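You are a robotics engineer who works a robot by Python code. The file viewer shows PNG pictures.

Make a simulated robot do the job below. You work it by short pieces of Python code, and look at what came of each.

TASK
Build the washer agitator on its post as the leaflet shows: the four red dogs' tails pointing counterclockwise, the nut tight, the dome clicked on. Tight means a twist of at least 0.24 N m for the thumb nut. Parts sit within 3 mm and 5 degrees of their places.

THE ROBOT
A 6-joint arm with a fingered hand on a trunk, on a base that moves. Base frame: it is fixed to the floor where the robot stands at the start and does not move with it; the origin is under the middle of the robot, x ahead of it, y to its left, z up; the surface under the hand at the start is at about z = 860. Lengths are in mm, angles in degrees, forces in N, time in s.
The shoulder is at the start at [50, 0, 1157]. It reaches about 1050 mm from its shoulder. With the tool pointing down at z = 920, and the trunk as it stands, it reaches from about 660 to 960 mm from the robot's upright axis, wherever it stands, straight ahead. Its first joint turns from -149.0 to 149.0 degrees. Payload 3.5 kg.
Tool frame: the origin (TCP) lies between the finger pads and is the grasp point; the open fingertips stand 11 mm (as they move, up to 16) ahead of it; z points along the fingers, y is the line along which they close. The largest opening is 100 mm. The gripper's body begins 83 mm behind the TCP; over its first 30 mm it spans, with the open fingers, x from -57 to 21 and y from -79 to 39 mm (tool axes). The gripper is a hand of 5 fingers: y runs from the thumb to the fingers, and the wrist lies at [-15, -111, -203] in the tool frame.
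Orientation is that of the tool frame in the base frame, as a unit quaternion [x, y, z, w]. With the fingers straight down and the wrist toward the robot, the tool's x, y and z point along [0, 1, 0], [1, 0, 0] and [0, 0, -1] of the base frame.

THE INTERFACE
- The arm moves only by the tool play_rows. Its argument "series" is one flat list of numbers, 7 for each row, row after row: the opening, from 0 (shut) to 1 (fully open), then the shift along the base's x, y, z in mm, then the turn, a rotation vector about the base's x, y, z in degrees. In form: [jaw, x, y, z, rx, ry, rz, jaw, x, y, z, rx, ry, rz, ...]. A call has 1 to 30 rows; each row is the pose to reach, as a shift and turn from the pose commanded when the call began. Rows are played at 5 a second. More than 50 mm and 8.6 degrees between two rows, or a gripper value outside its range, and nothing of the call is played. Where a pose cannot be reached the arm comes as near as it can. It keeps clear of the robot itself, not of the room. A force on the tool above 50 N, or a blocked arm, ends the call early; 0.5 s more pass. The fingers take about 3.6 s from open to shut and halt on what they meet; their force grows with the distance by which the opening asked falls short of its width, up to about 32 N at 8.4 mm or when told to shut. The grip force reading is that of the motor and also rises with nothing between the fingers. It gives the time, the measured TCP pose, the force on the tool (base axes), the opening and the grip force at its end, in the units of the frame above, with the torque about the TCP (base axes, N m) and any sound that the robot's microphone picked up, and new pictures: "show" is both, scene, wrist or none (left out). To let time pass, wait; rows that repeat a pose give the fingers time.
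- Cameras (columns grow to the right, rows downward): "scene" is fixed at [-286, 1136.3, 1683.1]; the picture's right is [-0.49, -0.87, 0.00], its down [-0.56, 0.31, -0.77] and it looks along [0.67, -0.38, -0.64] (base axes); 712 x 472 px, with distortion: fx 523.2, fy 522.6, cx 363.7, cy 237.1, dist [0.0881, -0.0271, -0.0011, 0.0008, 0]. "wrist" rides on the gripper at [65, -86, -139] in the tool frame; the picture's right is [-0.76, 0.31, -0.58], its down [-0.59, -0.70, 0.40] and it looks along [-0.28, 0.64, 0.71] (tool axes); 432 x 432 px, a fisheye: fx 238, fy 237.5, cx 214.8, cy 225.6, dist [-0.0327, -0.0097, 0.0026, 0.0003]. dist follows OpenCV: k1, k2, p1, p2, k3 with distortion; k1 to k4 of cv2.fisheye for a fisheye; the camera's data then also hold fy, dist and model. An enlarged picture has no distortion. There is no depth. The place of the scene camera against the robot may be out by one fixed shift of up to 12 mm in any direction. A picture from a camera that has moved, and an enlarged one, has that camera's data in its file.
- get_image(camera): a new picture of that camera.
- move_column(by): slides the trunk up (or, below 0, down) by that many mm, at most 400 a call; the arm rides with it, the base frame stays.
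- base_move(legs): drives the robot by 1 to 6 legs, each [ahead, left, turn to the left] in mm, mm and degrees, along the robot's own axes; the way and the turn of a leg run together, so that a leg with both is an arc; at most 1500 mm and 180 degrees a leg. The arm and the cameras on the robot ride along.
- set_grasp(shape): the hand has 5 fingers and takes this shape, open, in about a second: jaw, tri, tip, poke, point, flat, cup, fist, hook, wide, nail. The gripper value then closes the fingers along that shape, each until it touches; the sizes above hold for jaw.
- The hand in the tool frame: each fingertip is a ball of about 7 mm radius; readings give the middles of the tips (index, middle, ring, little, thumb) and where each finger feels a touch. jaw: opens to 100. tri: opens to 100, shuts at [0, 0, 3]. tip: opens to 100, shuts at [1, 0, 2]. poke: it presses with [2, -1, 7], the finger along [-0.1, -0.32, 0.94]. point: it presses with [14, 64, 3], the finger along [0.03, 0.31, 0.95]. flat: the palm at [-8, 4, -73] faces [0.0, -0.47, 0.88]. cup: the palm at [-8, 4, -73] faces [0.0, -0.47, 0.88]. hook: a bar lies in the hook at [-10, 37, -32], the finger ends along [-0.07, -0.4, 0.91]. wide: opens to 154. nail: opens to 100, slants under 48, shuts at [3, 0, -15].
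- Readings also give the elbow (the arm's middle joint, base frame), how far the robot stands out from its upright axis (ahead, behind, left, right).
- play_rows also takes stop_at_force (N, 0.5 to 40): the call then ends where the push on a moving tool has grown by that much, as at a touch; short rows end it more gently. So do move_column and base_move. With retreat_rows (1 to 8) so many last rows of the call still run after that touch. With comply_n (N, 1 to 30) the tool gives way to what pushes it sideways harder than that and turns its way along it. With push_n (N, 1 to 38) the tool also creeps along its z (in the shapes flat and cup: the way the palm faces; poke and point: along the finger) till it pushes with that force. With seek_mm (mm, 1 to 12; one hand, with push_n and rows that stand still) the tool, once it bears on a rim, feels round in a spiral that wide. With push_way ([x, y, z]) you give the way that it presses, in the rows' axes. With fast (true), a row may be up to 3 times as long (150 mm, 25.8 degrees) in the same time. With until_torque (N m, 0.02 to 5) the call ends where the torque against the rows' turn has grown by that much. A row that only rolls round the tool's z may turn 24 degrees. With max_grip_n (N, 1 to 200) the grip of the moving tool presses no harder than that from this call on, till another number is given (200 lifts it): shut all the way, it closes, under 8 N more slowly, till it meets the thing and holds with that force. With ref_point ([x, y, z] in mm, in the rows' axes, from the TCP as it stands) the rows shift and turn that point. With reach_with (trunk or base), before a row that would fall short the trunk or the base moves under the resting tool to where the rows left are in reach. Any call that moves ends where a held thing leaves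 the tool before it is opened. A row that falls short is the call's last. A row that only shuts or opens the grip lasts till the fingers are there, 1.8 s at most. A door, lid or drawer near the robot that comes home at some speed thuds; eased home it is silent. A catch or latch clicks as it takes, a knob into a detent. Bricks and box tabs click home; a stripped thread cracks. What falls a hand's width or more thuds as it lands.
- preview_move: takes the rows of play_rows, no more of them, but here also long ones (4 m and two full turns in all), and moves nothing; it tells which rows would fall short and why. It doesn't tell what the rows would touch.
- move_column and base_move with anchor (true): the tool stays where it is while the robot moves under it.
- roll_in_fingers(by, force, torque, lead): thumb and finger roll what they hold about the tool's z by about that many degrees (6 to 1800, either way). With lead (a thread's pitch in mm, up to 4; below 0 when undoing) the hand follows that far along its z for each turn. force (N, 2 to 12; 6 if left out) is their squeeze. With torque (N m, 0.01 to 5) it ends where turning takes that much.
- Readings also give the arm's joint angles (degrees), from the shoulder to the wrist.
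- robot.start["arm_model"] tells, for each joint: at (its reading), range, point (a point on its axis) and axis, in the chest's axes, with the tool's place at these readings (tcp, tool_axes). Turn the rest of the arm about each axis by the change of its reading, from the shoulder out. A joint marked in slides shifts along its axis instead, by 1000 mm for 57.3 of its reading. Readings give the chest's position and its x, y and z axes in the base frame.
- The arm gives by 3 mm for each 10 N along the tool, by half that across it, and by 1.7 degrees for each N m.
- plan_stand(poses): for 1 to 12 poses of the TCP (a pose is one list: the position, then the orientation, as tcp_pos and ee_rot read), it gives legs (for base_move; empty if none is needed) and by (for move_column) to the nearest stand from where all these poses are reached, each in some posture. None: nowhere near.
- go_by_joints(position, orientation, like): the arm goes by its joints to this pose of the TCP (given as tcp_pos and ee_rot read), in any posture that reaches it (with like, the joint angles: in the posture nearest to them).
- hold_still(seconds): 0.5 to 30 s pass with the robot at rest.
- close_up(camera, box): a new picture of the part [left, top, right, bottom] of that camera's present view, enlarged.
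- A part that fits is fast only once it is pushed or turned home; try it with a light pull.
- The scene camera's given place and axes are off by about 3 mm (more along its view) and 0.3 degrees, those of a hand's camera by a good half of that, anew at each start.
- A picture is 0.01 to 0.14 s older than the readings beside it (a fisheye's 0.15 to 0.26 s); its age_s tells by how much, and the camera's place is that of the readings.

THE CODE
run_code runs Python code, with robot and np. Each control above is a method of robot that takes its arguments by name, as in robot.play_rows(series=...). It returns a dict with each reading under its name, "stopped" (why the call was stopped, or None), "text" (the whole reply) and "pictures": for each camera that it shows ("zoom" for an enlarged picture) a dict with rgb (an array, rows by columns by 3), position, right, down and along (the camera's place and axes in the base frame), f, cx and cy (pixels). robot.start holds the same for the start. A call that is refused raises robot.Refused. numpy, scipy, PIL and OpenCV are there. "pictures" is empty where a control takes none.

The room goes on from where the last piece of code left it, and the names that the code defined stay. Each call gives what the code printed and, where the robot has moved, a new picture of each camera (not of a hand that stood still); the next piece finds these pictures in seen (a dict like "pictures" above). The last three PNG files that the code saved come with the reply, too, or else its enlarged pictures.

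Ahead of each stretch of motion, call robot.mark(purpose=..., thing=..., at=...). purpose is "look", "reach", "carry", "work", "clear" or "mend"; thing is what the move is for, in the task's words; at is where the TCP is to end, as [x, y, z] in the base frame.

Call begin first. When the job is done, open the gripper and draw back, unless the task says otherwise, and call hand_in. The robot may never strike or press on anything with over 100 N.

Request:
begin()

```text
The code runs in /workdir/runs/start0.
t: 0.0
tcp_pos: [450.3, 290.0, 1271.6]
ee_rot: [0.707, 0.707, -0.001, 0.0]
ft_force: [-0.5, -0.8, 0.5]
torque: [0.0, 0.02, -0.04]
width: 100.0
grasp_force: 0.1
shape: jaw
fingertips: [[5.4, 55.3, 0.0], [-10.9, 57.0, 3.9], [-28.6, 57.2, -0.9], [-43.3, 53.4, -20.5], [-0.3, -58.0, 2.9]]
joint angles: [-43.1, 128.7, 0.0, 1.8, -24.6, -99.0, 32.7]
elbow: [284.2, 217.4, 1415.9]
trunk travel left (down, up): [-652.0, 58.0]
robot x, y, heading: [-4.6, 1.0, 0.1]
stands out: [522.0, 311.0, 375.0, 310.0]
chest position: [-1.8, 1.9, 1155.5]
chest axes: [[1.0, 0.0, 0.0012], [0.0, 1.0, -0.0013], [-0.0012, 0.0013, 1.0]]
at 0 s; pictures: scene, wrist
```

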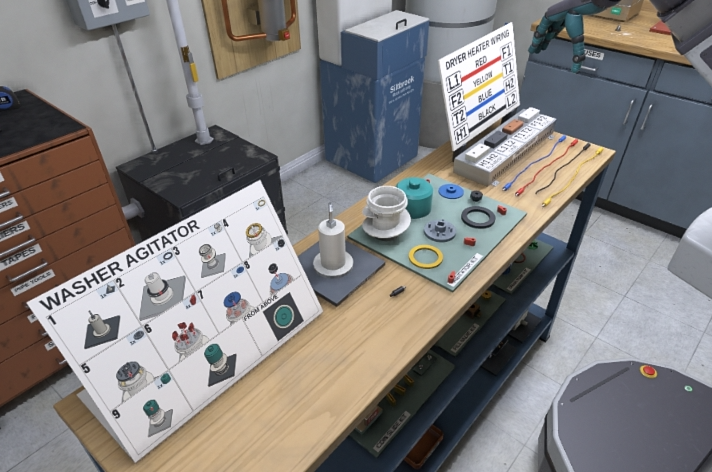

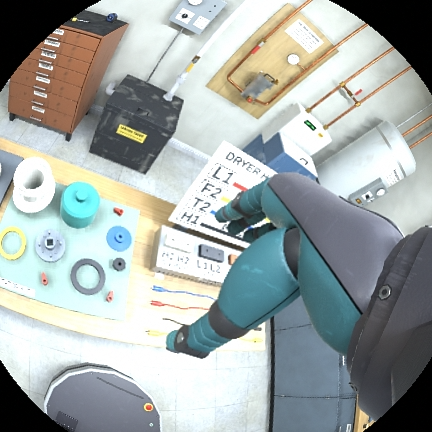

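```python
from PIL import Image
def zoom(box, cam='scene', name=None):
    r = robot.close_up(camera=cam, box=box)
    p = r['pictures']['zoom']
    if name: Image.fromarray(p['rgb']).save(name)
    return p
z1=zoom([20,170,330,470],name='z1.png')
z2=zoom([290,160,530,320],name='z2.png')
print(z1['rgb'].shape, {k:v for k,v in z1.items() if k!='rgb'})
print({k:v for k,v in robot.start.items() if k!='pictures'})
print({c:{k:v for k,v in p.items() if k!='rgb'} for c,p in robot.start['pictures'].items()})
```

```text
(475, 712, 3) {'position': array([-286. , 1136.3, 1683.1]), 'right': array([-0.4896, -0.872 ,  0.    ]), 'down': array([-0.556 ,  0.3122, -0.7703]), 'along': array([ 0.6717, -0.3771, -0.6377]), 'f': 836.8, 'cx': 564.4, 'cy': 107.1, 'age_s': 0.03}
{'stopped': None, 'text': 't: 0.0\ntcp_pos: [450.3, 290.0, 1271.6]\nee_rot: [0.707, 0.707, -0.001, 0.0]\nft_force: [-0.5, -0.8, 0.5]\ntorque: [0.0, 0.02, -0.04]\nwidth: 100.0\ngrasp_force: 0.1\nshape: jaw\nfingertips: [[5.4, 55.3, 0.0], [-10.9, 57.0, 3.9], [-28.6, 57.2, -0.9], [-43.3, 53.4, -20.5], [-0.3, -58.0, 2.9]]\njoint angles: [-43.1, 128.7, 0.0, 1.8, -24.6, -99.0, 32.7]\nelbow: [284.2, 217.4, 1415.9]\ntrunk travel left (down, up): [-652.0, 58.0]\nrobot x, y, heading: [-4.6, 1.0, 0.1]\nstands out: [522.0, 311.0, 375.0, 310.0]\nchest position: [-1.8, 1.9, 1155.5]\nchest axes: [[1.0, 0.0, 0.0012], [0.0, 1.0, -0.0013], [-0.0012, 0.0013, 1.0]]', 't': 0.0, 'tcp_pos': [450.3, 290.0, 1271.6], 'ee_rot': [0.707, 0.707, -0.001, 0.0], 'ft_force': [-0.5, -0.8, 0.5], 'torque': [0.0, 0.02, -0.04], 'width': 100.0, 'grasp_force': 0.1, 'shape': 'jaw', 'fingertips': [[5.4, 55.3, 0.0], [-10.9, 57.0, 3.9], [-28.6, 57.2, -0.9], [-43.3, 53.4, -20.5], [-0.3, -58.0, 2.9]], 'joint angles': [-43.1, 128.7, 0.0, 1.8, -24.6, -99.0, 32.7], 'elbow':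 [284.2, 217.4, 1415.9], 'trunk travel left (down, up)': [-652.0, 58.0], 'robot x, y, heading': [-4.6, 1.0, 0.1], 'stands out': [522.0, 311.0, 375.0, 310.0], 'chest position': [-1.8, 1.9, 1155.5], 'chest axes': [[1.0, 0.0, 0.0012], [0.0, 1.0, -0.0013], [-0.0012, 0.0013, 1.0]], 'arm_model': {'at': [-43.14, 128.69, 0.0, 1.79, -24.6, -99.01, 32.73], 'range': [[-147.0, 147.0], [38.0, 138.0], [0.0, 0.0], [0.0, 19.0], [-164.0, 164.0], [-115.0, 115.0], [-172.0, 172.0]], 'point': [[51.2, -1.3, -129.8], [51.3, -1.5, 0.2], [256.7, 190.3, 225.3], [285.9, 217.7, 257.3], [285.9, 217.7, 257.3], [342.9, 270.9, 319.8], [382.0, 271.0, 267.9]], 'axis': [[-0.0012, 0.0013, -1.0], [0.6838, -0.7297, -0.0017], [0.0, 0.0, 0.0], [0.5703, 0.5329, 0.6251], [0.5703, 0.5329, 0.6251], [0.4322, -0.8418, 0.3233], [0.6006, 0.0014, -0.7995]], 'slides': [False, False, False, True, False, False, False], 'tcp': [453.8, 286.3, 116.8], 'tool_axes': [[0.0, 1.0, 0.0017], [1.0, 0.0, -0.0015], [-0.0015, 0.0017, -1.0]]}}
{'scene': {'position': array([-286. , 1136.3, 1683.1]), 'right': array([-0.4896, -0.872 ,  0.    ]), 'down': array([-0.556 ,  0.3122, -0.7703]), 'along': array([ 0.6717, -0.3771, -0.6377]), 'f': 523.2, 'cx': 363.7, 'cy': 237.1, 'fy': 522.6, 'dist': array([ 0.0881, -0.0271, -0.0011,  0.0008,  0.    ]), 'model': 'radial', 'age_s': 0.03}, 'wrist': {'position': array([ 366.2,  355. , 1413.9]), 'right': array([ 0.3076, -0.7564,  0.5774]), 'down': array([-0.7023, -0.5898, -0.3987]), 'along': array([ 0.6421, -0.2829, -0.7126]), 'f': 238.0, 'cx': 214.8, 'cy': 225.6, 'fy': 237.5, 'dist': array([-0.0327, -0.0097,  0.0026,  0.0003]), 'model': 'fisheye', 'age_s': 0.226}}
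at 0 s; pictures: z1.png, z2.png
```

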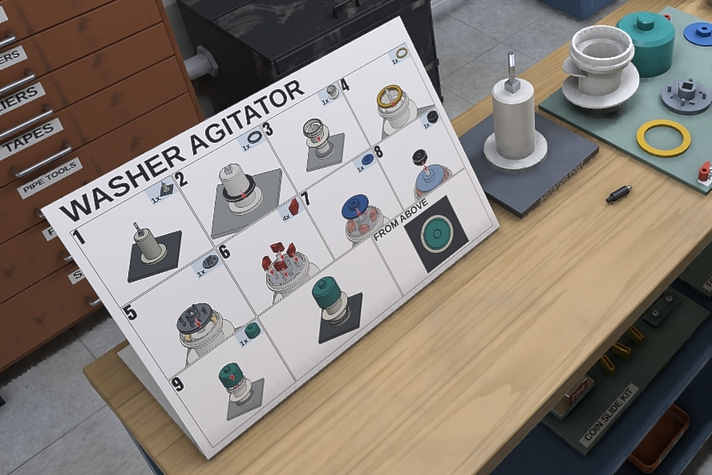

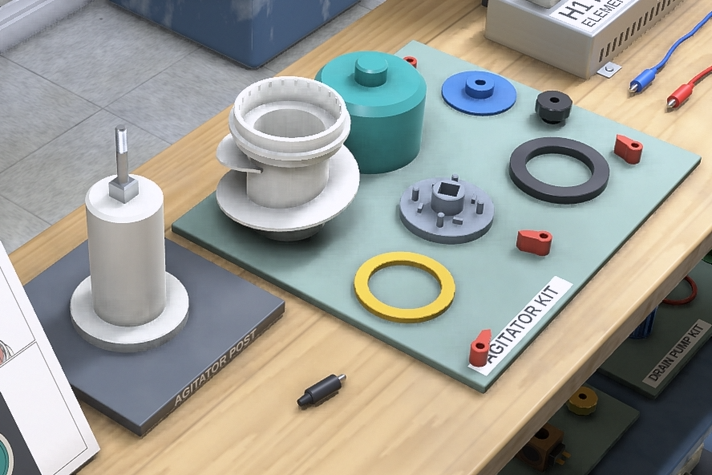

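```python
z=zoom([50,260,200,360],name='z1.png')
z=zoom([170,190,300,290],name='z2.png')
z=zoom([90,305,220,400],name='z3.png')
```

```text
at 0 s; pictures: z1.png, z2.png, z3.png
```

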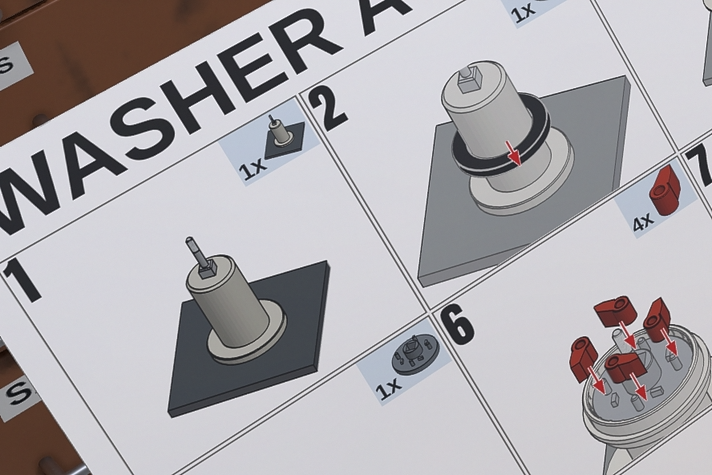

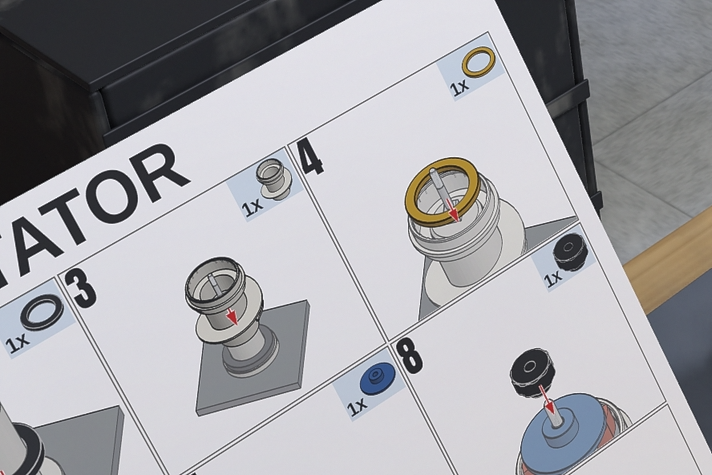

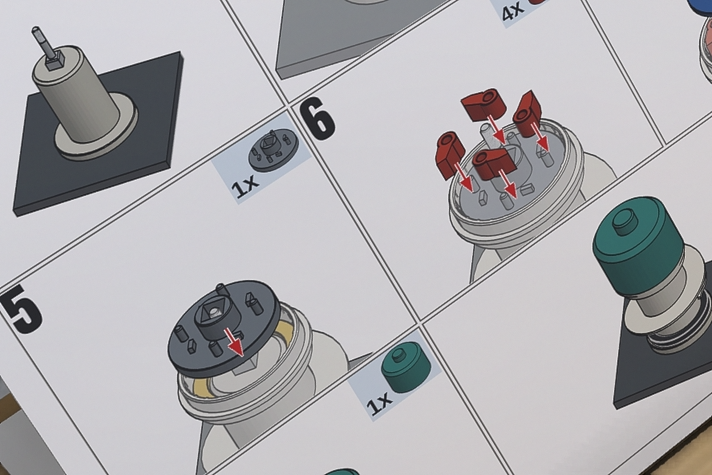

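```python
z=zoom([205,255,315,335],name='z1.png')
z=zoom([120,335,260,435],name='z2.png')
z=zoom([155,310,225,360],name='z3.png')
```

```text
at 0 s; pictures: z1.png, z2.png, z3.png
```

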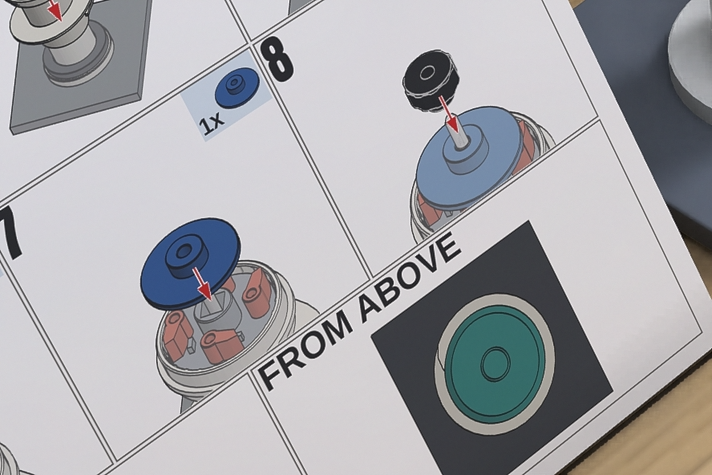

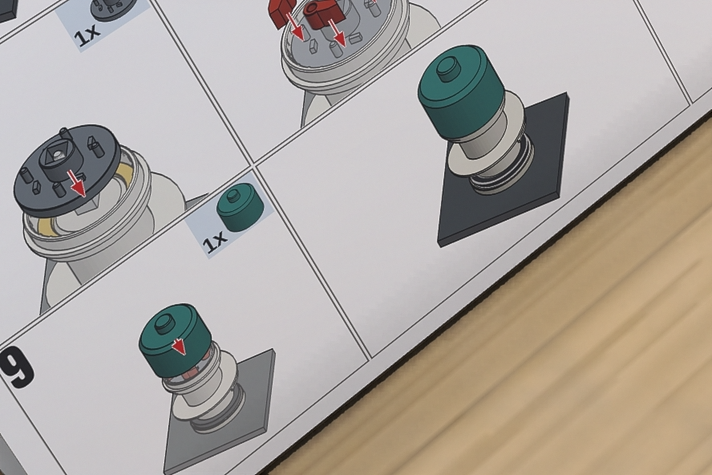

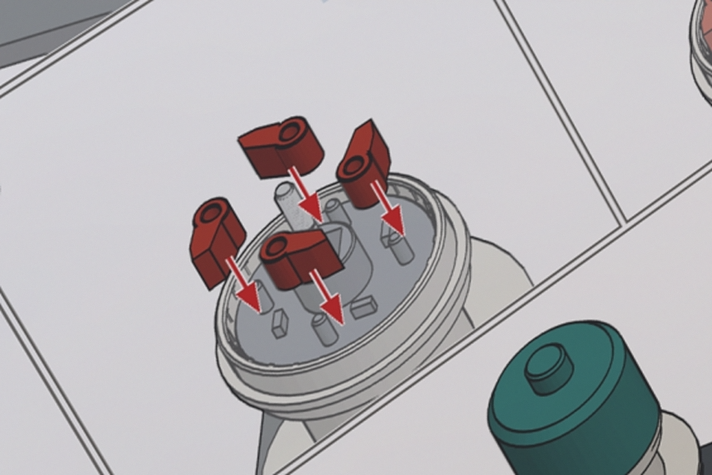

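```python
zA=zoom([275,195,395,305],name='z1.png')
zB=zoom([350,170,470,250],name='z2.png')
zC=zoom([400,210,520,290],name='z3.png')
for z in (zA,zB,zC): print({k:v for k,v in z.items() if k!='rgb'})
```

```text
{'position': array([-286. , 1136.3, 1683.1]), 'right': array([-0.4896, -0.872 ,  0.    ]), 'down': array([-0.556 ,  0.3122, -0.7703]), 'along': array([ 0.6717, -0.3771, -0.6377]), 'f': 2257.2, 'cx': 479.2, 'cy': 181.7, 'age_s': 0.03}
{'position': array([-286. , 1136.3, 1683.1]), 'right': array([-0.4896, -0.872 ,  0.    ]), 'down': array([-0.556 ,  0.3122, -0.7703]), 'along': array([ 0.6717, -0.3771, -0.6377]), 'f': 3108.4, 'cx': 81.9, 'cy': 398.1, 'age_s': 0.03}
{'position': array([-286. , 1136.3, 1683.1]), 'right': array([-0.4896, -0.872 ,  0.    ]), 'down': array([-0.556 ,  0.3122, -0.7703]), 'along': array([ 0.6717, -0.3771, -0.6377]), 'f': 3105.3, 'cx': -211.7, 'cy': 160.8, 'age_s': 0.03}
at 0 s; pictures: z1.png, z2.png, z3.png
```

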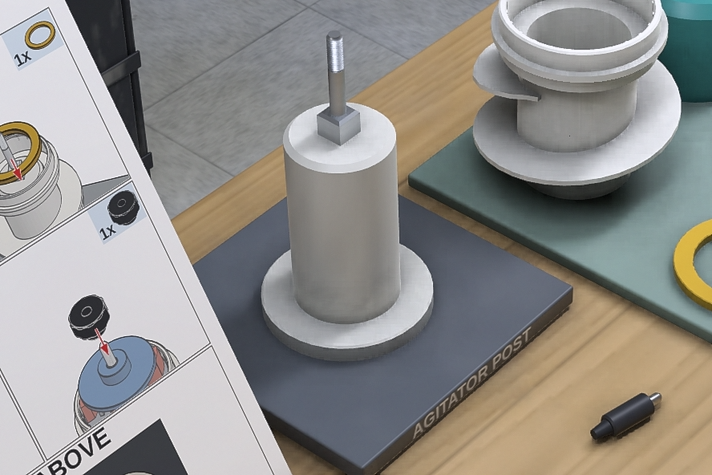

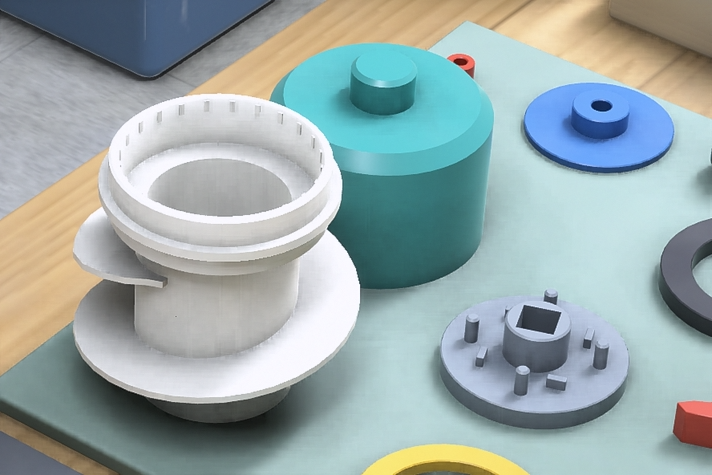

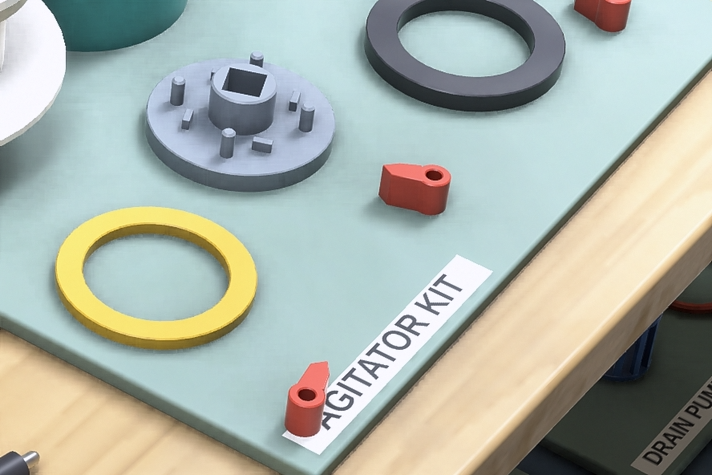

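```python
wA=zoom([0,150,140,320],cam='wrist',name='z1.png')
wB=zoom([60,190,140,310],cam='wrist',name='z2.png')
zD=zoom([420,168,520,235],name='z3.png')
for z in (wA,wB,zD): print(z['rgb'].shape,{k:v for k,v in z.items() if k!='rgb'})
```

```text
(432, 432, 3) {'position': array([ 366.2,  355. , 1413.9]), 'right': array([ 0.3076, -0.7564,  0.5774]), 'down': array([-0.7023, -0.5898, -0.3987]), 'along': array([ 0.6421, -0.2829, -0.7126]), 'f': 361.2, 'cx': 549.6, 'cy': 187.4, 'age_s': 0.226}
(432, 432, 3) {'position': array([ 366.2,  355. , 1413.9]), 'right': array([ 0.3076, -0.7564,  0.5774]), 'down': array([-0.7023, -0.5898, -0.3987]), 'along': array([ 0.6421, -0.2829, -0.7126]), 'f': 681.0, 'cx': 609.8, 'cy': 123.1, 'age_s': 0.226}
(475, 712, 3) {'position': array([-286. , 1136.3, 1683.1]), 'right': array([-0.4896, -0.872 ,  0.    ]), 'down': array([-0.556 ,  0.3122, -0.7703]), 'along': array([ 0.6717, -0.3771, -0.6377]), 'f': 3714.6, 'cx': -393.6, 'cy': 489.2, 'age_s': 0.03}
at 0 s; pictures: z1.png, z2.png, z3.png
```

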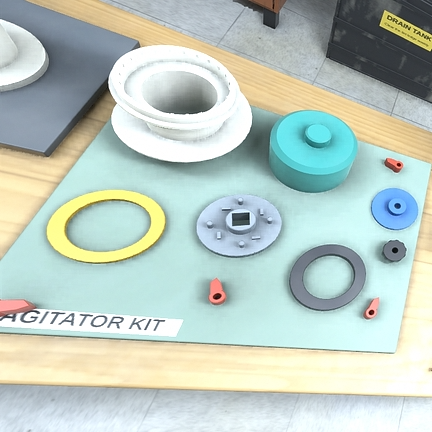

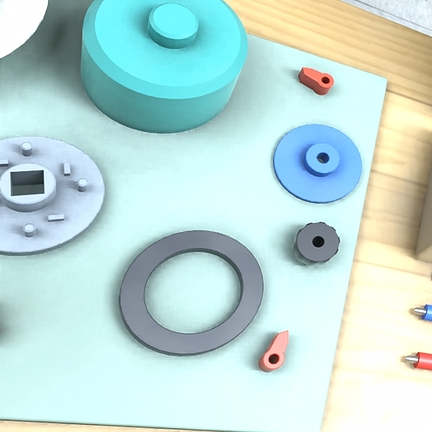

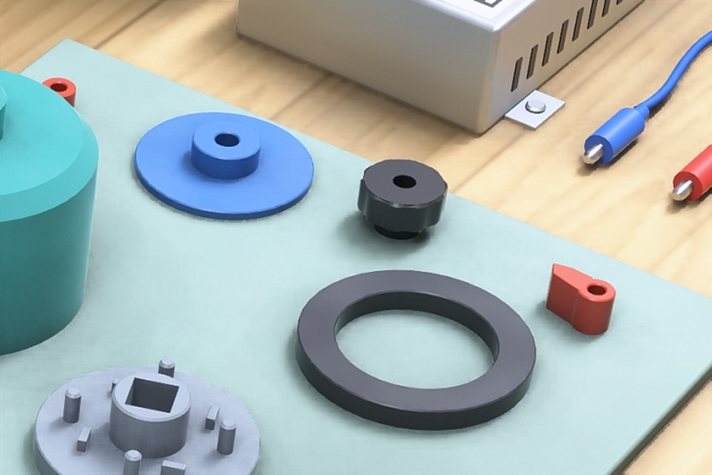

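```python
import cv2
from scipy.spatial.transform import Rotation as Rot
from scipy.optimize import least_squares
np.set_printoptions(precision=2,suppress=True,linewidth=150)
def camR(p):
    M=np.array([p['right'],p['down'],p['along']],float)
    U,S,Vt=np.linalg.svd(M); return U@Vt
def Kof(p): return np.array([[p['f'],0,p['cx']],[0,p.get('fy',p['f']),p['cy']],[0,0,1.]])
def ray(p,uv):
    uv=np.array(uv,float).reshape(1,1,2)
    m=p.get('model')
    if m=='fisheye': n=cv2.fisheye.undistortPoints(uv,Kof(p),np.array(p['dist'],float)).ravel()
    elif m=='radial': n=cv2.undistortPoints(uv,Kof(p),np.array(p['dist'],float)).ravel()
    else: n=np.array([(uv[0,0,0]-p['cx'])/p['f'],(uv[0,0,1]-p['cy'])/p['f']])
    d=camR(p).T@np.array([n[0],n[1],1]); return np.array(p['position'],float), d/np.linalg.norm(d)
def proj(p,X):
    X=np.array(X,float).reshape(-1,3)
    c=(X-p['position'])@camR(p).T
    m=p.get('model')
    if m=='fisheye':
        r=np.hypot(c[:,0],c[:,1]); th=np.arctan2(r,c[:,2]); k=p['dist']
        td=th*(1+k[0]*th**2+k[1]*th**4+k[2]*th**6+k[3]*th**8)
        return np.c_[p['f']*td*c[:,0]/r+p['cx'],p['fy']*td*c[:,1]/r+p['cy']]
    if m=='radial':
        return cv2.projectPoints(c,np.zeros(3),np.zeros(3),Kof(p),np.array(p['dist'],float))[0].reshape(-1,2)
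    return np.c_[p['f']*c[:,0]/c[:,2]+p['cx'],p['f']*c[:,1]/c[:,2]+p['cy']]
def atz(p,uv,z):
    o,d=ray(p,uv); return o+d*(z-o[2])/d[2]
def tri(*obs):
    A=np.zeros((3,3));b=np.zeros(3);rs=[ray(p,uv) for p,uv in obs]
    for o,d in rs:
        M=np.eye(3)-np.outer(d,d);A+=M;b+=M@o
    X=np.linalg.solve(A,b)
    return X,[round(float(np.linalg.norm(np.cross(X-o,d))),2) for o,d in rs]
print('blue',tri((zD,(227,140)),(wB,(323,157.5))))
print('nut',tri((zD,(405,181)),(wB,(318,242))))
print('dogfar',tri((zD,(60,87)),(wB,(326,81))))
print('dogright',tri((zD,(597,289)),(wB,(274,359))))
print('cam',tri((zD,(152,394)),(wB,(28,182))))
print('dogmid',tri((zC,(434,175)),(wA,(217,296))))
print('dome',tri((zB,(383,66)),(wB,(175,20))))
print('matcorner',tri((zD,(66,39)),(wB,(387,79))))
print('ringblack',tri((zD,(417,340)),(wB,(192,293))))
print('ringy',tri((zC,(156,272)),(wA,(106,225))))
print('plate corner',tri((zA,(573,287)),(wA,(46,150))))
```

```text
blue (array([622.8 , 357.19, 885.2 ]), [1.95, 1.95])
nut (array([560.97, 322.57, 891.82]), [2.05, 2.05])
dogfar (array([680.92, 393.36, 887.2 ]), [1.37, 1.37])
dogright (array([479.06, 300.54, 886.65]), [2.37, 2.37])
cam (array([497.29, 483.96, 897.01]), [1.95, 1.95])
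dogmid (array([421.46, 444.96, 886.09]), [2.36, 2.36])
dome (array([614.7 , 485.21, 952.52]), [0.99, 0.99])
matcorner (array([728.56, 356.05, 870.85]), [1.52, 1.52])
ringblack (array([492.21, 369.7 , 880.46]), [1.47, 1.47])
ringy (array([435.06, 568.42, 877.17]), [1.6, 1.6])
plate corner (array([468.58, 657.78, 873.71]), [2.69, 2.69])
at 0 s; pictures: none, as the robot has not moved
```

```python
def tips_world(r):
    R=Rot.from_quat(r['ee_rot']).as_matrix(); return np.array(r['tcp_pos'])+np.array(r['fingertips'])@R.T
def draw(p,pts=(),circles=(),name='o.png',scale=1,segs=()):
    im=np.ascontiguousarray(p['rgb']).copy()
    if scale!=1: im=cv2.resize(im,None,fx=scale,fy=scale,interpolation=cv2.INTER_CUBIC)
    S=lambda uv:np.round(((uv+0.5)*scale-0.5)*16).astype(np.int32)
    for X in pts:
        u=S(proj(p,X)[0]); cv2.circle(im,(int(u[0]),int(u[1])),32,(255,0,255),-1,cv2.LINE_AA,4)
    for c,r in circles:
        a=np.linspace(0,2*np.pi,73); P=np.array(c)+r*np.c_[np.cos(a),np.sin(a),0*a]
        cv2.polylines(im,[S(proj(p,P))],False,(255,0,255),1,cv2.LINE_AA,4)
    for P in segs:
        cv2.polylines(im,[S(proj(p,P))],False,(0,255,0),1,cv2.LINE_AA,4)
    Image.fromarray(im).save(name)
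zH=zoom([510,0,660,100]); draw(zH,pts=tips_world(robot.start),name='z1.png',scale=1.5)
zCam=zoom([415,213,466,247],name='z2.png')
zPost=zoom([300,198,363,240],name='z3.png')
```

```text
at 0 s; pictures: z1.png, z2.png, z3.png
```

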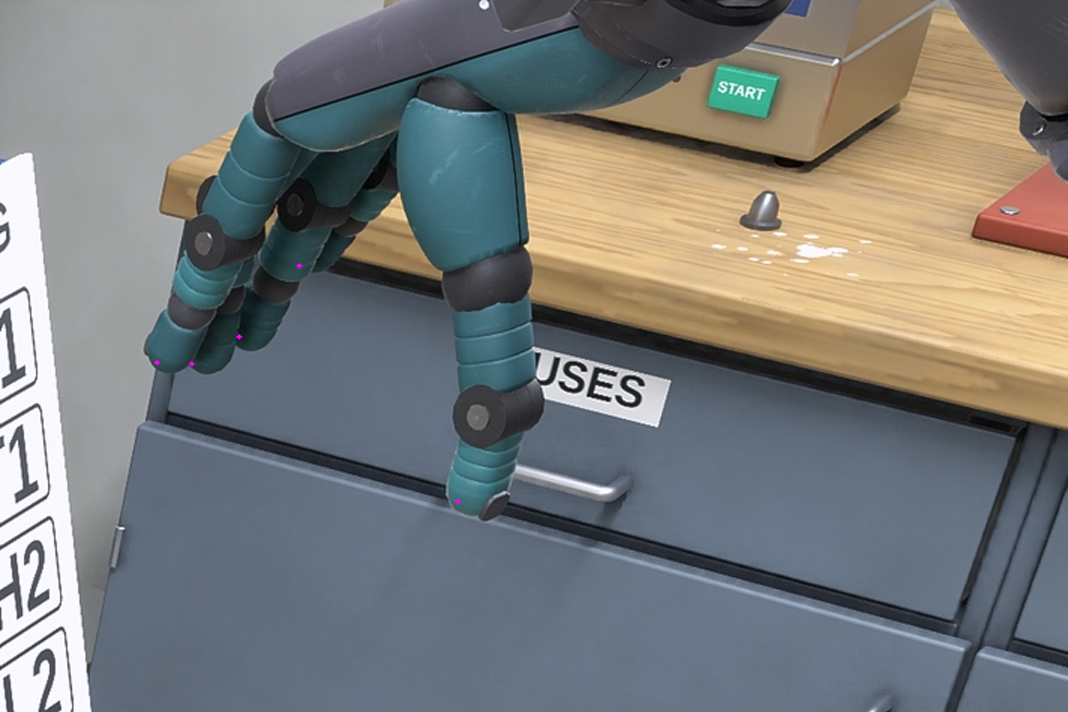

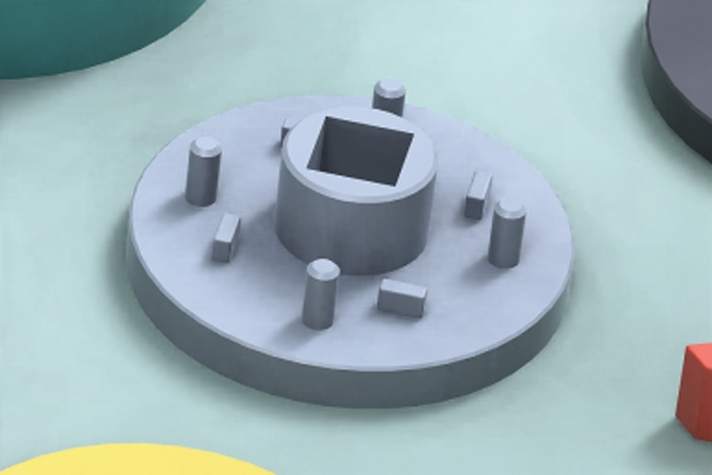

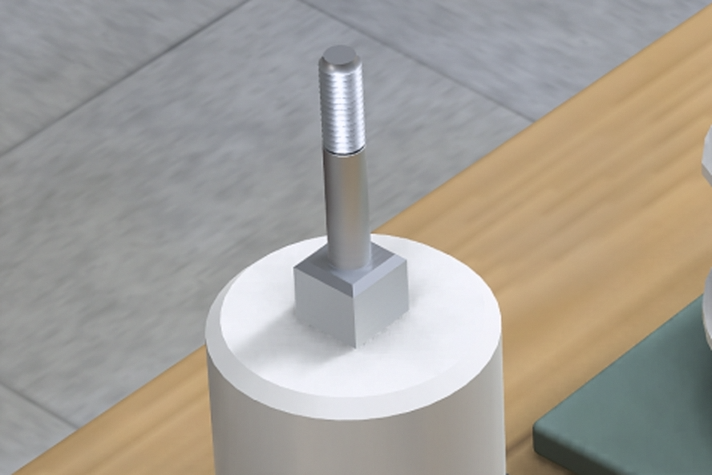

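```python
pairs=[((zD,(227,140)),(wB,(323,157.5))),((zD,(405,181)),(wB,(318,242))),((zD,(60,87)),(wB,(326,81))),((zD,(597,289)),(wB,(274,359))),((zD,(152,394)),(wB,(28,182))),((zC,(434,175)),(wA,(217,296))),((zD,(66,39)),(wB,(387,79)))]
def sh(p,d): q=dict(p); q['position']=np.array(p['position'])+d; return q
tw=tips_world(robot.start)
def res(d):
    out=[]
    for (a,ua),(b,ub) in pairs:
        o1,d1=ray(sh(a,d),ua);o2,d2=ray(b,ub);n=np.cross(d1,d2);n/=np.linalg.norm(n);out.append((o1-o2)@n)
    for i,uv in ((0,(168/1.5,352/1.5)),(4,(475/1.5,495/1.5)),(1,(208/1.5,352/1.5))):
        out+=list((proj(sh(zH,d),tw[i])[0]-uv)*0.45*0.5)
    return np.r_[out,d/8]
d0=least_squares(res,np.zeros(3)).x;print(d0,res(d0))
for (a,ua),(b,ub) in pairs: print(tri((sh(a,d0),ua),(b,ub)))
print(tri((sh(zA,d0),(573,287)),(wA,(46,150))))
# post geometry: axis through flange centre
def on_axis(p,uv,xy):
    o,d=ray(p,uv); t=((np.array(xy)-o[:2])@d[:2])/(d[:2]@d[:2]); return o+t*d
A=sh(zA,d0)
for uv in [(573,287),(366,467),(573,303)]: print(atz(A,uv,870))
print('flange',atz(A,(347.5,291),880),np.linalg.norm(atz(A,(262,291),880)-atz(A,(433,291),880)))
c=atz(A,(347.5,291),880)[:2]
P=sh(zPost,d0)
for n,uv in dict(studtop=(340,54),threadend=(345,143),sqtop=(349,257),posttop=(353,313)).items(): print(n,on_axis(P,uv,c))
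dist=(np.r_[c,980]-P['position'])@P['along'];print('mm/px',dist/P['f'],'post D',297*dist/P['f'],'stud',43*dist/P['f'])
```

```text
[ 3.87  3.01 -2.66] [-0.4  -0.08  0.25 -0.16 -0.18 -0.41 -0.16  1.05  0.5   0.46 -0.13  0.27  0.68  0.48  0.38 -0.33]
(array([626.71, 358.11, 880.65]), [0.2, 0.2])
(array([564.33, 323.42, 887.62]), [0.04, 0.04])
(array([685.3 , 394.44, 882.48]), [0.12, 0.12])
(array([481.67, 301.56, 883.18]), [0.08, 0.08])
(array([499.75, 485.94, 893.68]), [0.09, 0.09])
(array([423.52, 446.81, 883.15]), [0.21, 0.21])
(array([733.57, 356.71, 865.69]), [0.08, 0.08])
(array([470.48, 660.43, 871.12]), [1.05, 1.05])
[470.3  659.52 870.  ]
[408.04 815.24 870.  ]
[459.55 666.02 870.  ]
flange [516.35 770.36 880.  ] 89.83954191048592
studtop [ 516.39  770.43 1046.5 ]
threadend [ 516.35  770.35 1026.22]
sqtop [516.48 770.64 999.55]
posttop [516.39 770.44 986.12]
mm/px 0.19001922352573233 post D 56.435709387142495 stud 8.17082661160649
at 0 s; pictures: none, as the robot has not moved
```

```python
from scipy.ndimage import map_coordinates, gaussian_filter
def circ(c,r,a): return np.array(c,float)+r*np.c_[np.cos(a),np.sin(a),0*a]
def fit_pts(p,uvs,z):
    P=np.array([atz(p,u,z) for u in uvs])[:,:2]
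    s=np.linalg.lstsq(np.c_[2*P,np.ones(len(P))],(P**2).sum(1),rcond=None)[0]
    r=np.sqrt(s[2]+s[0]**2+s[1]**2); return np.r_[s[:2],z],round(r,2),round(float(np.std(np.linalg.norm(P-s[:2],axis=1))),2)
def fit_axis(p,uvs,xy,z0=900):
    f=lambda v:[np.linalg.norm(atz(p,u,v[0])[:2]-xy)-v[1] for u in uvs]
    s=least_squares(f,[z0,20]); return s.x,round(float(np.std(s.fun)),2)
B=sh(zB,d0);C=sh(zC,d0);D=sh(zD,d0);CM=sh(zCam,d0)
ZM=866
print('black bottom',cb:=fit_pts(D,[(297,348),(330,401),(380,424),(430,430),(490,418),(525,391)],ZM))
print(' top outer',fit_axis(D,[(297,330),(400,270),(536,352),(430,414),(340,391),(500,396)],cb[0][:2],875))
print(' top inner',fit_axis(D,[(334,331),(405,291),(499,346),(425,389)],cb[0][:2],875))
print('yellow bottom',cy:=fit_pts(C,[(56,278),(85,325),(160,349),(230,330),(257,286)],ZM))
print(' top outer',fit_axis(C,[(56,268),(150,206),(257,276),(160,341)],cy[0][:2],875))
print(' top inner',fit_axis(C,[(82,269),(152,224),(231,274),(160,322)],cy[0][:2],875))
print('cam bottom',cc:=fit_pts(CM,[(127,258),(170,347),(250,392),(350,407),(470,386),(545,335)],ZM))
print(' top',fit_axis(CM,[(130,222),(340,94),(574,240),(350,372),(200,332),(500,338)],cc[0][:2],875))
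print(' hub top',fit_axis(CM,[(280,152),(437,158),(358,203)],cc[0][:2],890))
print('auger bottom',ca:=fit_pts(B,[(150,401),(175,416),(215,422),(260,414),(290,392)],ZM))
print(' rim outer',fit_axis(B,[(108,158),(220,94),(334,160),(220,225)],ca[0][:2],980))
print(' rim inner',fit_axis(B,[(119,157),(220,99),(323,158),(220,217)],ca[0][:2],980))
print(' bore',fit_axis(B,[(149,198),(219,158),(291,198),(180,166),(260,167)],ca[0][:2],960))
print(' bead',fit_axis(B,[(98,185),(342,185),(220,253),(140,235),(300,235)],ca[0][:2],960))
print('dome bottom',cd:=fit_pts(B,[(360,288),(400,287),(440,276),(470,255),(484,230)],ZM))
print(tri((B,(383,66)),(wB,(175,20))))
xy=tri((B,(383,66)),(wB,(175,20)))[0][:2]
print(' shoulder',fit_axis(B,[(494,112),(380,176),(450,162),(272,92)],xy,930))
print(' top',fit_axis(B,[(481,100),(380,154),(385,43),(287,88)],xy,930))
print(' knob',fit_axis(B,[(351,68),(417,70),(384,88)],xy,950))
print('blue',cbl:=fit_pts(D,[(135,162),(225,219),(314,170),(170,205),(280,207)],ZM))
print(' top',fit_axis(D,[(135,160),(220,111),(314,166),(228,214)],cbl[0][:2],870))
print(' hub',fit_axis(D,[(193,139),(225,121),(261,142),(228,160)],cbl[0][:2],880))
print('nut',fit_pts(D,[(361,178),(400,159),(448,185),(408,207)],887))
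```

```text
black bottom (array([498.18, 369.48, 866.  ]), np.float64(41.07), 0.34)
 top outer (array([874.44,  42.12]), 0.82)
 top inner (array([874.85,  29.  ]), 0.24)
yellow bottom (array([440.84, 567.8 , 866.  ]), np.float64(39.29), 0.29)
 top outer (array([870.42,  39.53]), 0.28)
 top inner (array([870.28,  29.01]), 0.12)
cam bottom (array([500.4 , 486.74, 866.  ]), np.float64(37.78), 0.56)
 top (array([875.45,  39.03]), 0.93)
 hub top (array([892.54,  13.76]), 0.77)
auger bottom (array([565.13, 600.72, 866.  ]), np.float64(34.05), 0.25)
 rim outer (array([973.38,  44.5 ]), 0.13)
 rim inner (array([973.94,  40.13]), 0.12)
 bore (array([953.  ,  28.21]), 0.33)
 bead (array([962.87,  48.22]), 0.65)
dome bottom (array([624.68, 486.78, 866.  ]), np.float64(52.63), 0.16)
(array([618.23, 487.12, 948.59]), [0.4, 0.4])
 shoulder (array([926.59,  47.98]), 0.81)
 top (array([933.06,  41.87]), 0.75)
 knob (array([947.13,  13.98]), 0.18)
blue (array([629.24, 356.09, 866.  ]), np.float64(34.0), 0.92)
 top (array([868.42,  34.47]), 0.39)
 hub (array([878.2 ,  13.06]), 0.27)
nut (array([564.13, 323.66, 887.  ]), np.float64(15.8), 0.21)
at 0 s; pictures: none, as the robot has not moved
```

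```python
S0=sh(robot.start['pictures']['scene'],d0)
br=atz(S0,(322,311),860);bl=atz(S0,(136,461),860);print(br,bl)
e=(bl-br)/np.linalg.norm(bl-br)
for uv,b in (((261,181),br),((27,302),bl)):
    o,d=ray(S0,uv);print('top',o+d*((b-o)@e)/(d@e))
print('table edge',atz(S0,(615,151),860),atz(S0,(450,321),860),atz(S0,(305,468),860),'back',atz(S0,(400,170),860))
print('plug',atz(S0,(397,291),865),'sign',atz(S0,(453,165),860),'box',atz(S0,(489,186),860))
R0=np.array([[0,1,0],[1,0,0],[0,0,-1.]]).T
def ori(yaw,ty=0,tx=0):
    # yaw about base z; then tilt about tool y, tool x
    return Rot.from_euler('z',yaw,degrees=True)*Rot.from_matrix(R0)*Rot.from_euler('x',tx,degrees=True)*Rot.from_euler('y',ty,degrees=True)
cur=dict(p=np.array(robot.start['tcp_pos']),R=Rot.from_quat(robot.start['ee_rot']),j=1.0)
last=robot.start
def prev(*poses):
    s=[]
    for p,R in poses: s+=[1.0]+list(np.array(p)-cur['p'])+list((R*cur['R'].inv()).as_rotvec(degrees=True))
    print(robot.preview_move(series=[float(v) for v in s])['text'])
for ty in (45,-45): print(ty, ori(0,ty).apply([65,-86,-139]))
prev(([498,369,873],ori(30,-45)),([516,770,1060],ori(80,-45)),([516,770,900],ori(80,-45)))
prev(([498,369,877],ori(45)),([516,770,1060],ori(55)),([516,770,970],ori(55)))
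```

```text
[412.7  849.52 860.  ] [ 271.16 1244.79  860.  ]
top [ 548.59  898.18 1122.44]
top [ 419.13 1297.78 1117.49]
table edge [ 566.19 -198.25  860.  ] [259.63 632.12 860.  ] [ 125.84 1017.26  860.  ] back [797.08 412.58 860.  ]
plug [381.18 684.   865.  ] sign [743.31 263.17 860.  ] box [605.79 243.06 860.  ]
45 [-86.   -52.33 144.25]
-45 [-86.   144.25  52.33]
would fall short: row 1 (row 1: joint 3 at its end (1 is at the shoulder); short by 307.0 mm and 40.0 degrees; another posture of the arm reaches the last pose; with reach_with the robot looks for a place from which the rows are in reach)
fingertips at the last pose, as now bent (base frame): [[523.0, 823.0, 898.0], [538.0, 823.0, 907.0], [547.0, 821.0, 922.0], [542.0, 818.0, 947.0], [510.0, 711.0, 900.0]]
would fall short: row 1, 2 (row 1: joint 3 at its end (1 is at the shoulder); short by 345.0 mm and 38.0 degrees; another posture of the arm reaches the last pose; with reach_with the robot looks for a place from which the rows are in reach)
fingertips at the last pose, as now bent (base frame): [[544.0, 817.0, 972.0], [560.0, 809.0, 968.0], [573.0, 799.0, 972.0], [583.0, 787.0, 993.0], [485.0, 721.0, 969.0]]
at 0 s; pictures: scene, wrist
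```

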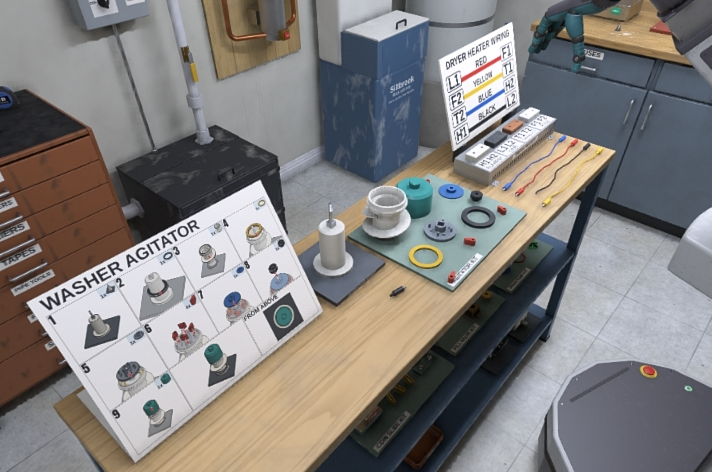

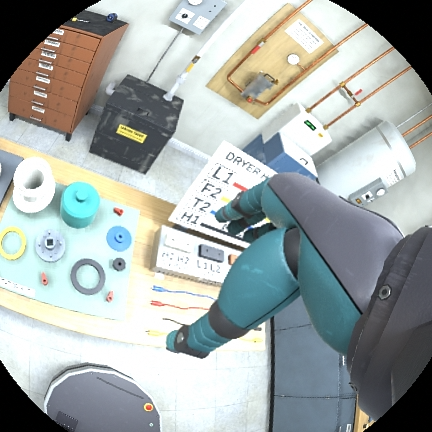

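```python
AM=robot.start['arm_model']
def fk(q):
    p=np.array(AM['tcp'],float);R=np.array(AM['tool_axes']).T
    for i in reversed(range(7)):
        ax=np.array(AM['axis'][i]);dq=q[i]-AM['at'][i]
        if not ax.any(): continue
        if AM['slides'][i]: p=p+ax*dq*1000/57.3
        else:
            M=Rot.from_rotvec(ax*np.radians(dq)).as_matrix();o=np.array(AM['point'][i]);p=o+M@(p-o);R=M@R
    return p,R
idx=[0,1,3,4,5,6]
def ik(p,R,q0=None,chest=None):
    q=np.array(last['joint angles'] if q0 is None else q0,float)
    cp=np.array(last['chest position'] if chest is None else chest);CA=np.array(last['chest axes'])
    pt=CA@(np.array(p)-cp);Rt=CA@R.as_matrix()
    def f(v):
        q[idx]=v;a,b=fk(q);return np.r_[a-pt,Rot.from_matrix(b@Rt.T).as_rotvec()*300]
    s=least_squares(f,q[idx].copy());q[idx]=s.x
    ok=all(AM['range'][i][0]<=q[i]<=AM['range'][i][1] for i in idx)
    return q.copy(),ok
print(ik(cur['p'],cur['R']))
qn=[-45,90,0,8,0,-50,0]
for nm,p in dict(black=[498,369,877],dogR=[482,301,882],dogM=[423,447,882],dogN=[352,560,882],dogF=[685,394,882],nut=[564,323,885],cam=[500,487,888],yel=[441,568,877],post=[516,770,1010]).items():
    print(nm,[y for y in range(-120,211,15) if ik(p,ori(y),qn)[1]])
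print('tilt',[y for y in range(-60,150,15) if ik([498,369,873],ori(y,-45),qn)[1]])
print(atz(C,(307,395),883))
```

```text
(array([-43.48, 128.6 ,   0.  ,   1.78, -24.8 , -99.14,  32.95]), True)
black [-90, -75, -60, -45, -30, -15, 0, 15, 60, 75, 90, 105, 120, 135, 150, 165, 180]
dogR [-105, -90, -75, -60, -45, -30, 90, 105, 120, 135, 150, 165]
dogM [-90, -75, -60, -45, -30, -15, 0, 15, 60, 75, 90, 105, 120, 135, 150, 165, 180]
dogN [-75, -60, -45, -30, -15, 0, 15, 30, 45, 60, 75, 90, 105, 120, 135, 150, 165, 180, 195]
dogF [-90, -75, -60, -45, -30, -15, 0, 15, 30, 45, 60, 75, 90, 105, 120, 135]
nut [-105, -90, -75, -60, -45, -30, -15, 0, 15, 30, 45, 60, 75, 90, 105, 120, 135, 150, 165]
cam [-90, -75, -60, -45, -30, -15, 0, 15, 30, 45, 60, 75, 90, 105, 120, 135, 150, 165, 180]
yel [-75, -60, -45, -30, -15, 0, 15, 30, 45, 60, 75, 90, 105, 120, 135, 150, 165, 180, 195]
post [30, 45, 60, 75]
tilt [-30, -15, 0, 15, 30, 45, 135]
[345.91 567.15 883.  ]
at 0 s; pictures: none, as the robot has not moved
```

```python
def szoom(X,w=60,name=None):
    u=proj(sh(robot.start['pictures']['scene'],d0),X)[0];h=w*475/712
    return sh(zoom([float(u[0]-w/2),float(u[1]-h/2),float(u[0]+w/2),float(u[1]+h/2)],name=name),d0)
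zN=szoom([350,563,876],30,'z1.png');zM=szoom([428,450,876],30,'z2.png');zR=szoom([487,303,876],30,'z3.png')
wF=atz(wB,(326,81),883),atz(wB,(299,69),883);print(wF,np.degrees(np.arctan2(*(wF[1]-wF[0])[1::-1])))
```

```text
(array([684.86, 394.34, 883.  ]), array([679.61, 416.38, 883.  ])) 103.40085938004064
at 0 s; pictures: z1.png, z2.png, z3.png
```

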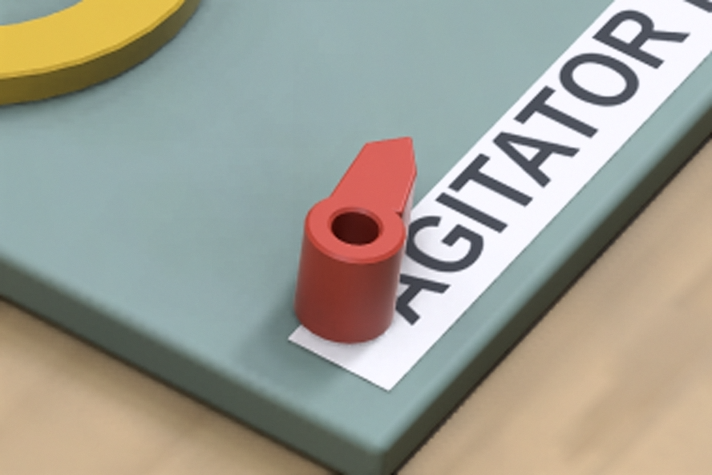

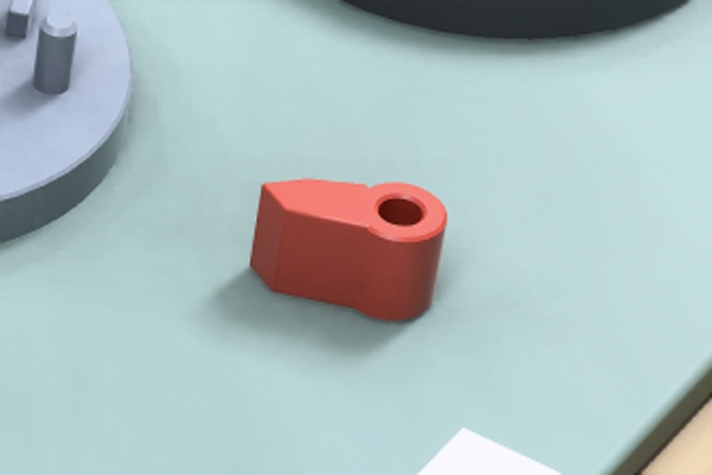

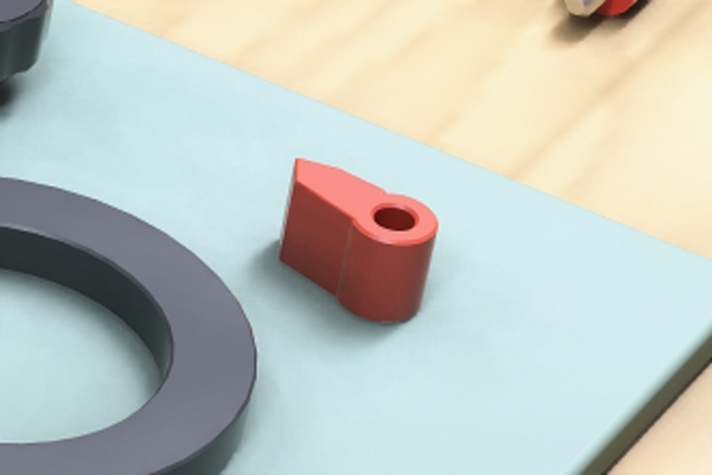

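```python
az=lambda v:float(np.degrees(np.arctan2(v[1],v[0])))
def rz(a): return Rot.from_euler('z',a,degrees=True)
for nm,p,h,t,oth in (('N',zN,(355,227),(411,137),[(366,143),(415,175),(329,199),(400,212),(304,227)]),('M',zM,(402,211),(262,185),[(307,179),(284,210),(367,186),(367,227),(447,215),(378,208)]),('R',zR,(396,217),(297,158),[(339,164),(296,180),(387,194),(354,218)])):
    H=atz(p,h,883);T=atz(p,t,883);a=az(T-H);print(nm,H,a,np.linalg.norm(T-H),[rz(-a).apply(atz(p,u,883)-H)[:2] for u in oth])
H=atz(zM,(262,185),883);print('dog bottom',on_axis(zM,(251,263),H[:2]))
pins=[atz(CM,u,887) for u in ((205,144),(389,86),(510,204),(323,266))];c=np.mean(pins,0);print(c,[(round(az(p-c),1),round(np.linalg.norm(p-c),1)) for p in pins])
sq=[atz(CM,u,893) for u in ((326,116),(414,133),(396,186),(305,168))];c2=np.mean(sq,0);print(c2,[(round(az(p-c2),1),round(np.linalg.norm(p-c2)*1.414,1)) for p in sq])
st=[atz(CM,u,880)-c for u in ((383,279),(428,287),(424,298),(378,290))];print([rz(-az(pins[3]-c)).apply(s)[:2] for s in st])
sq=[atz(P,u,998) for u in ((293,267),(353,298),(407,261))];print(az(sq[0]-sq[1]),az(sq[2]-sq[1]),np.linalg.norm(sq[0]-sq[2])/1.414)
W=lambda p,R:np.array(p)+R.apply([-15,-111,-203])
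need=dict(dN=[W([350,563,882],ori(40))],dF=[W([683,402,882],ori(13))],dR=[W([487,303,882],ori(y)) for y in (105,-75)],dM=[W([428,450,882],ori(y)) for y in (132,-48)],cam=[W([500,487,890],ori(y)) for y in (20,80)])
for zs in (1155,1205):
  out=[]
  for sx in range(-260,200,20):
    for sy in range(-100,600,20):
        s=np.array([sx,sy,zs]);m=min(max(min(np.linalg.norm(w-s)-480,811-np.linalg.norm(w-s)) for w in ws) for ws in need.values())
        if m>8: out.append((round(np.hypot(516-sx,770-sy)),sx,sy,round(m)))
  print(zs,sorted(out)[:8])
```

```text
N [346.33 566.96 883.  ] -58.62223039026091 20.389962067356 [array([16.24,  4.94]), array([13.57, -3.3 ]), array([3.39, 5.16]), array([ 5.74, -4.23]), array([-3.39,  6.04])]
M [423.37 446.44 883.  ] 43.790790416844665 20.628014265197226 [array([14.46, -3.32]), array([16.66,  4.82]), array([ 5.74, -4.28]), array([4.42, 5.17]), array([-6.46, -1.  ]), array([3.48, 0.34])]
R [481.6  301.32 883.  ] 9.168709501490591 20.208595074829912 [array([14.96, -3.99]), array([16.39,  4.73]), array([ 4.91, -3.68]), array([3.97, 5.42])]
dog bottom [438.12 460.57 867.94]
[500.7  485.12 887.  ] [(42.2, np.float64(27.1)), (-48.1, np.float64(26.7)), (-137.3, np.float64(27.1)), (131.9, np.float64(26.9))]
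[499.89 485.61 893.  ] [(-2.8, np.float64(15.5)), (-92.7, np.float64(15.8)), (177.8, np.float64(15.8)), (86.4, np.float64(16.0))]
[array([18.43,  9.36]), array([18.08, 17.21]), array([21.26, 17.18]), array([21.68,  9.18])]
21.931416157216784 -69.86450813046397 15.154118726671355
1155 [(815, -200, 380, 10), (824, -220, 400, 9), (825, -200, 360, 15), (833, -220, 380, 10), (835, -200, 340, 20), (840, -180, 300, 14), (840, 180, 0, 9), (842, -220, 360, 10)]
1205 [(765, -200, 500, 10), (772, -200, 480, 10), (780, -200, 460, 10), (788, -200, 440, 11), (797, -200, 420, 13), (806, -200, 400, 16), (815, -200, 380, 20), (818, -180, 340, 11)]
at 0 s; pictures: none, as the robot has not moved
```

```python
L=lambda p,R:[float(v) for v in list(p)+list(R.as_quat())]
poses=[L([350,563,882],ori(32)),L([683,402,882],ori(13)),L([487,303,882],ori(99)),L([428,450,882],ori(-46)),L([500,487,890],ori(20)),L([516,770,1060],ori(50)),L([492,781,1015],ori(-40)),L([540,759,1015],ori(-40))]
print(robot.plan_stand(poses=poses)['text'])
Wp=robot.start['pictures']['wrist']
for uv in [(2,330),(30,380),(60,410),(2,280)]: print(atz(Wp,uv,0))
z=zoom([0,280,170,432],cam='wrist',name='z1.png')
z=zoom([150,160,360,370],cam='wrist',name='z2.png')
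```

```text
legs: None
by: None
[ 98.97 676.93   0.  ]
[-55.   410.22   0.  ]
[-128.69  190.92    0.  ]
[341.64 826.99   0.  ]
at 0 s; pictures: scene, wrist, z1.png, z2.png
```

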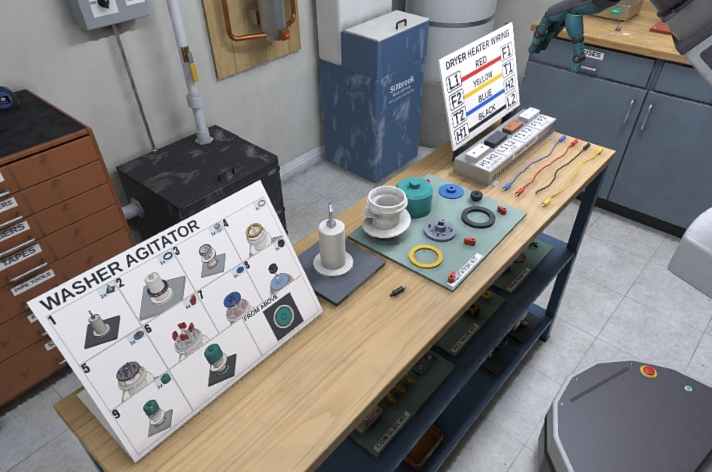

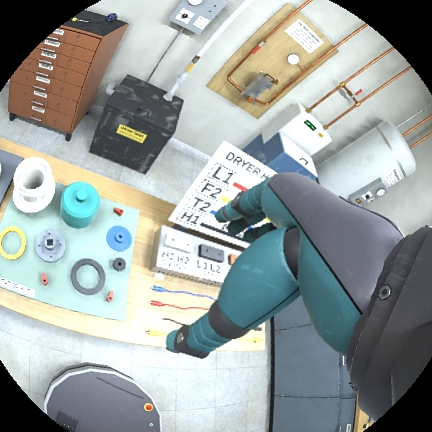

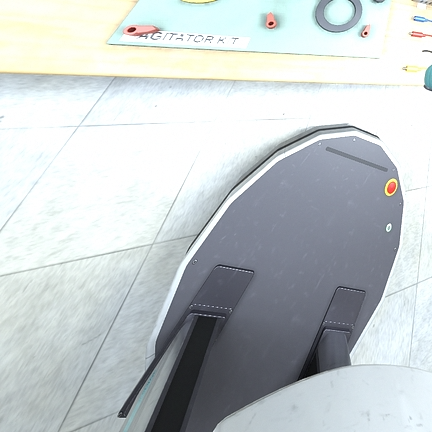

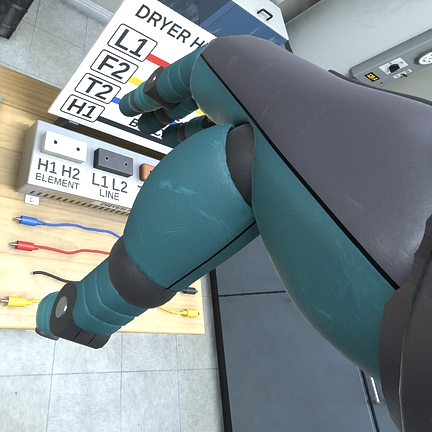

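```python
print([atz(z,u,0)[:2] for u in [(0,431),(100,431),(0,250)]])
need=dict(dN=W([350,561,884],ori(32)),dF=W([683,402,884],ori(13)),dR=W([487,303,884],ori(99)),dM=W([428,450,884],ori(-46)),cam=W([500,487,890],ori(10)),yel=W([441,568,877],ori(20)),p1=W([516,770,1060],ori(50)),p2=W([540,759,1015],ori(-40)),p3=W([527,794,1015],ori(50)),blk=W([498,369,873],ori(45,-45)))
for s in [(-205,385),(-200,400),(-210,420),(-220,450),(-190,350)]:
    print(s,{k:round(np.linalg.norm(w-np.r_[s,1155])) for k,w in need.items()})
print(np.linalg.norm(W(cur['p'],cur['R'])-[49.5,0.4,1155.7])-1.79*1000/57.3)
```

```text
[array([ 289.48, -261.69]), array([ 389.48, -626.71]), array([752.61,  21.33])]
(-205, 385) {'dN': 485, 'dF': 786, 'dR': 752, 'dM': 566, 'cam': 605, 'yel': 567, 'p1': 730, 'p2': 784, 'p3': 745, 'blk': 546}
(-200, 400) {'dN': 477, 'dF': 782, 'dR': 751, 'dM': 557, 'cam': 599, 'yel': 559, 'p1': 720, 'p2': 772, 'p3': 734, 'blk': 541}
(-210, 420) {'dN': 484, 'dF': 793, 'dR': 766, 'dM': 563, 'cam': 607, 'yel': 565, 'p1': 722, 'p2': 770, 'p3': 735, 'blk': 552}
(-220, 450) {'dN': 490, 'dF': 806, 'dR': 785, 'dM': 568, 'cam': 616, 'yel': 571, 'p1': 721, 'p2': 763, 'p3': 734, 'blk': 564}
(-190, 350) {'dN': 480, 'dF': 771, 'dR': 729, 'dM': 561, 'cam': 596, 'yel': 562, 'p1': 731, 'p2': 792, 'p3': 747, 'blk': 532}
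480.1553420399372
at 0 s; pictures: none, as the robot has not moved
```

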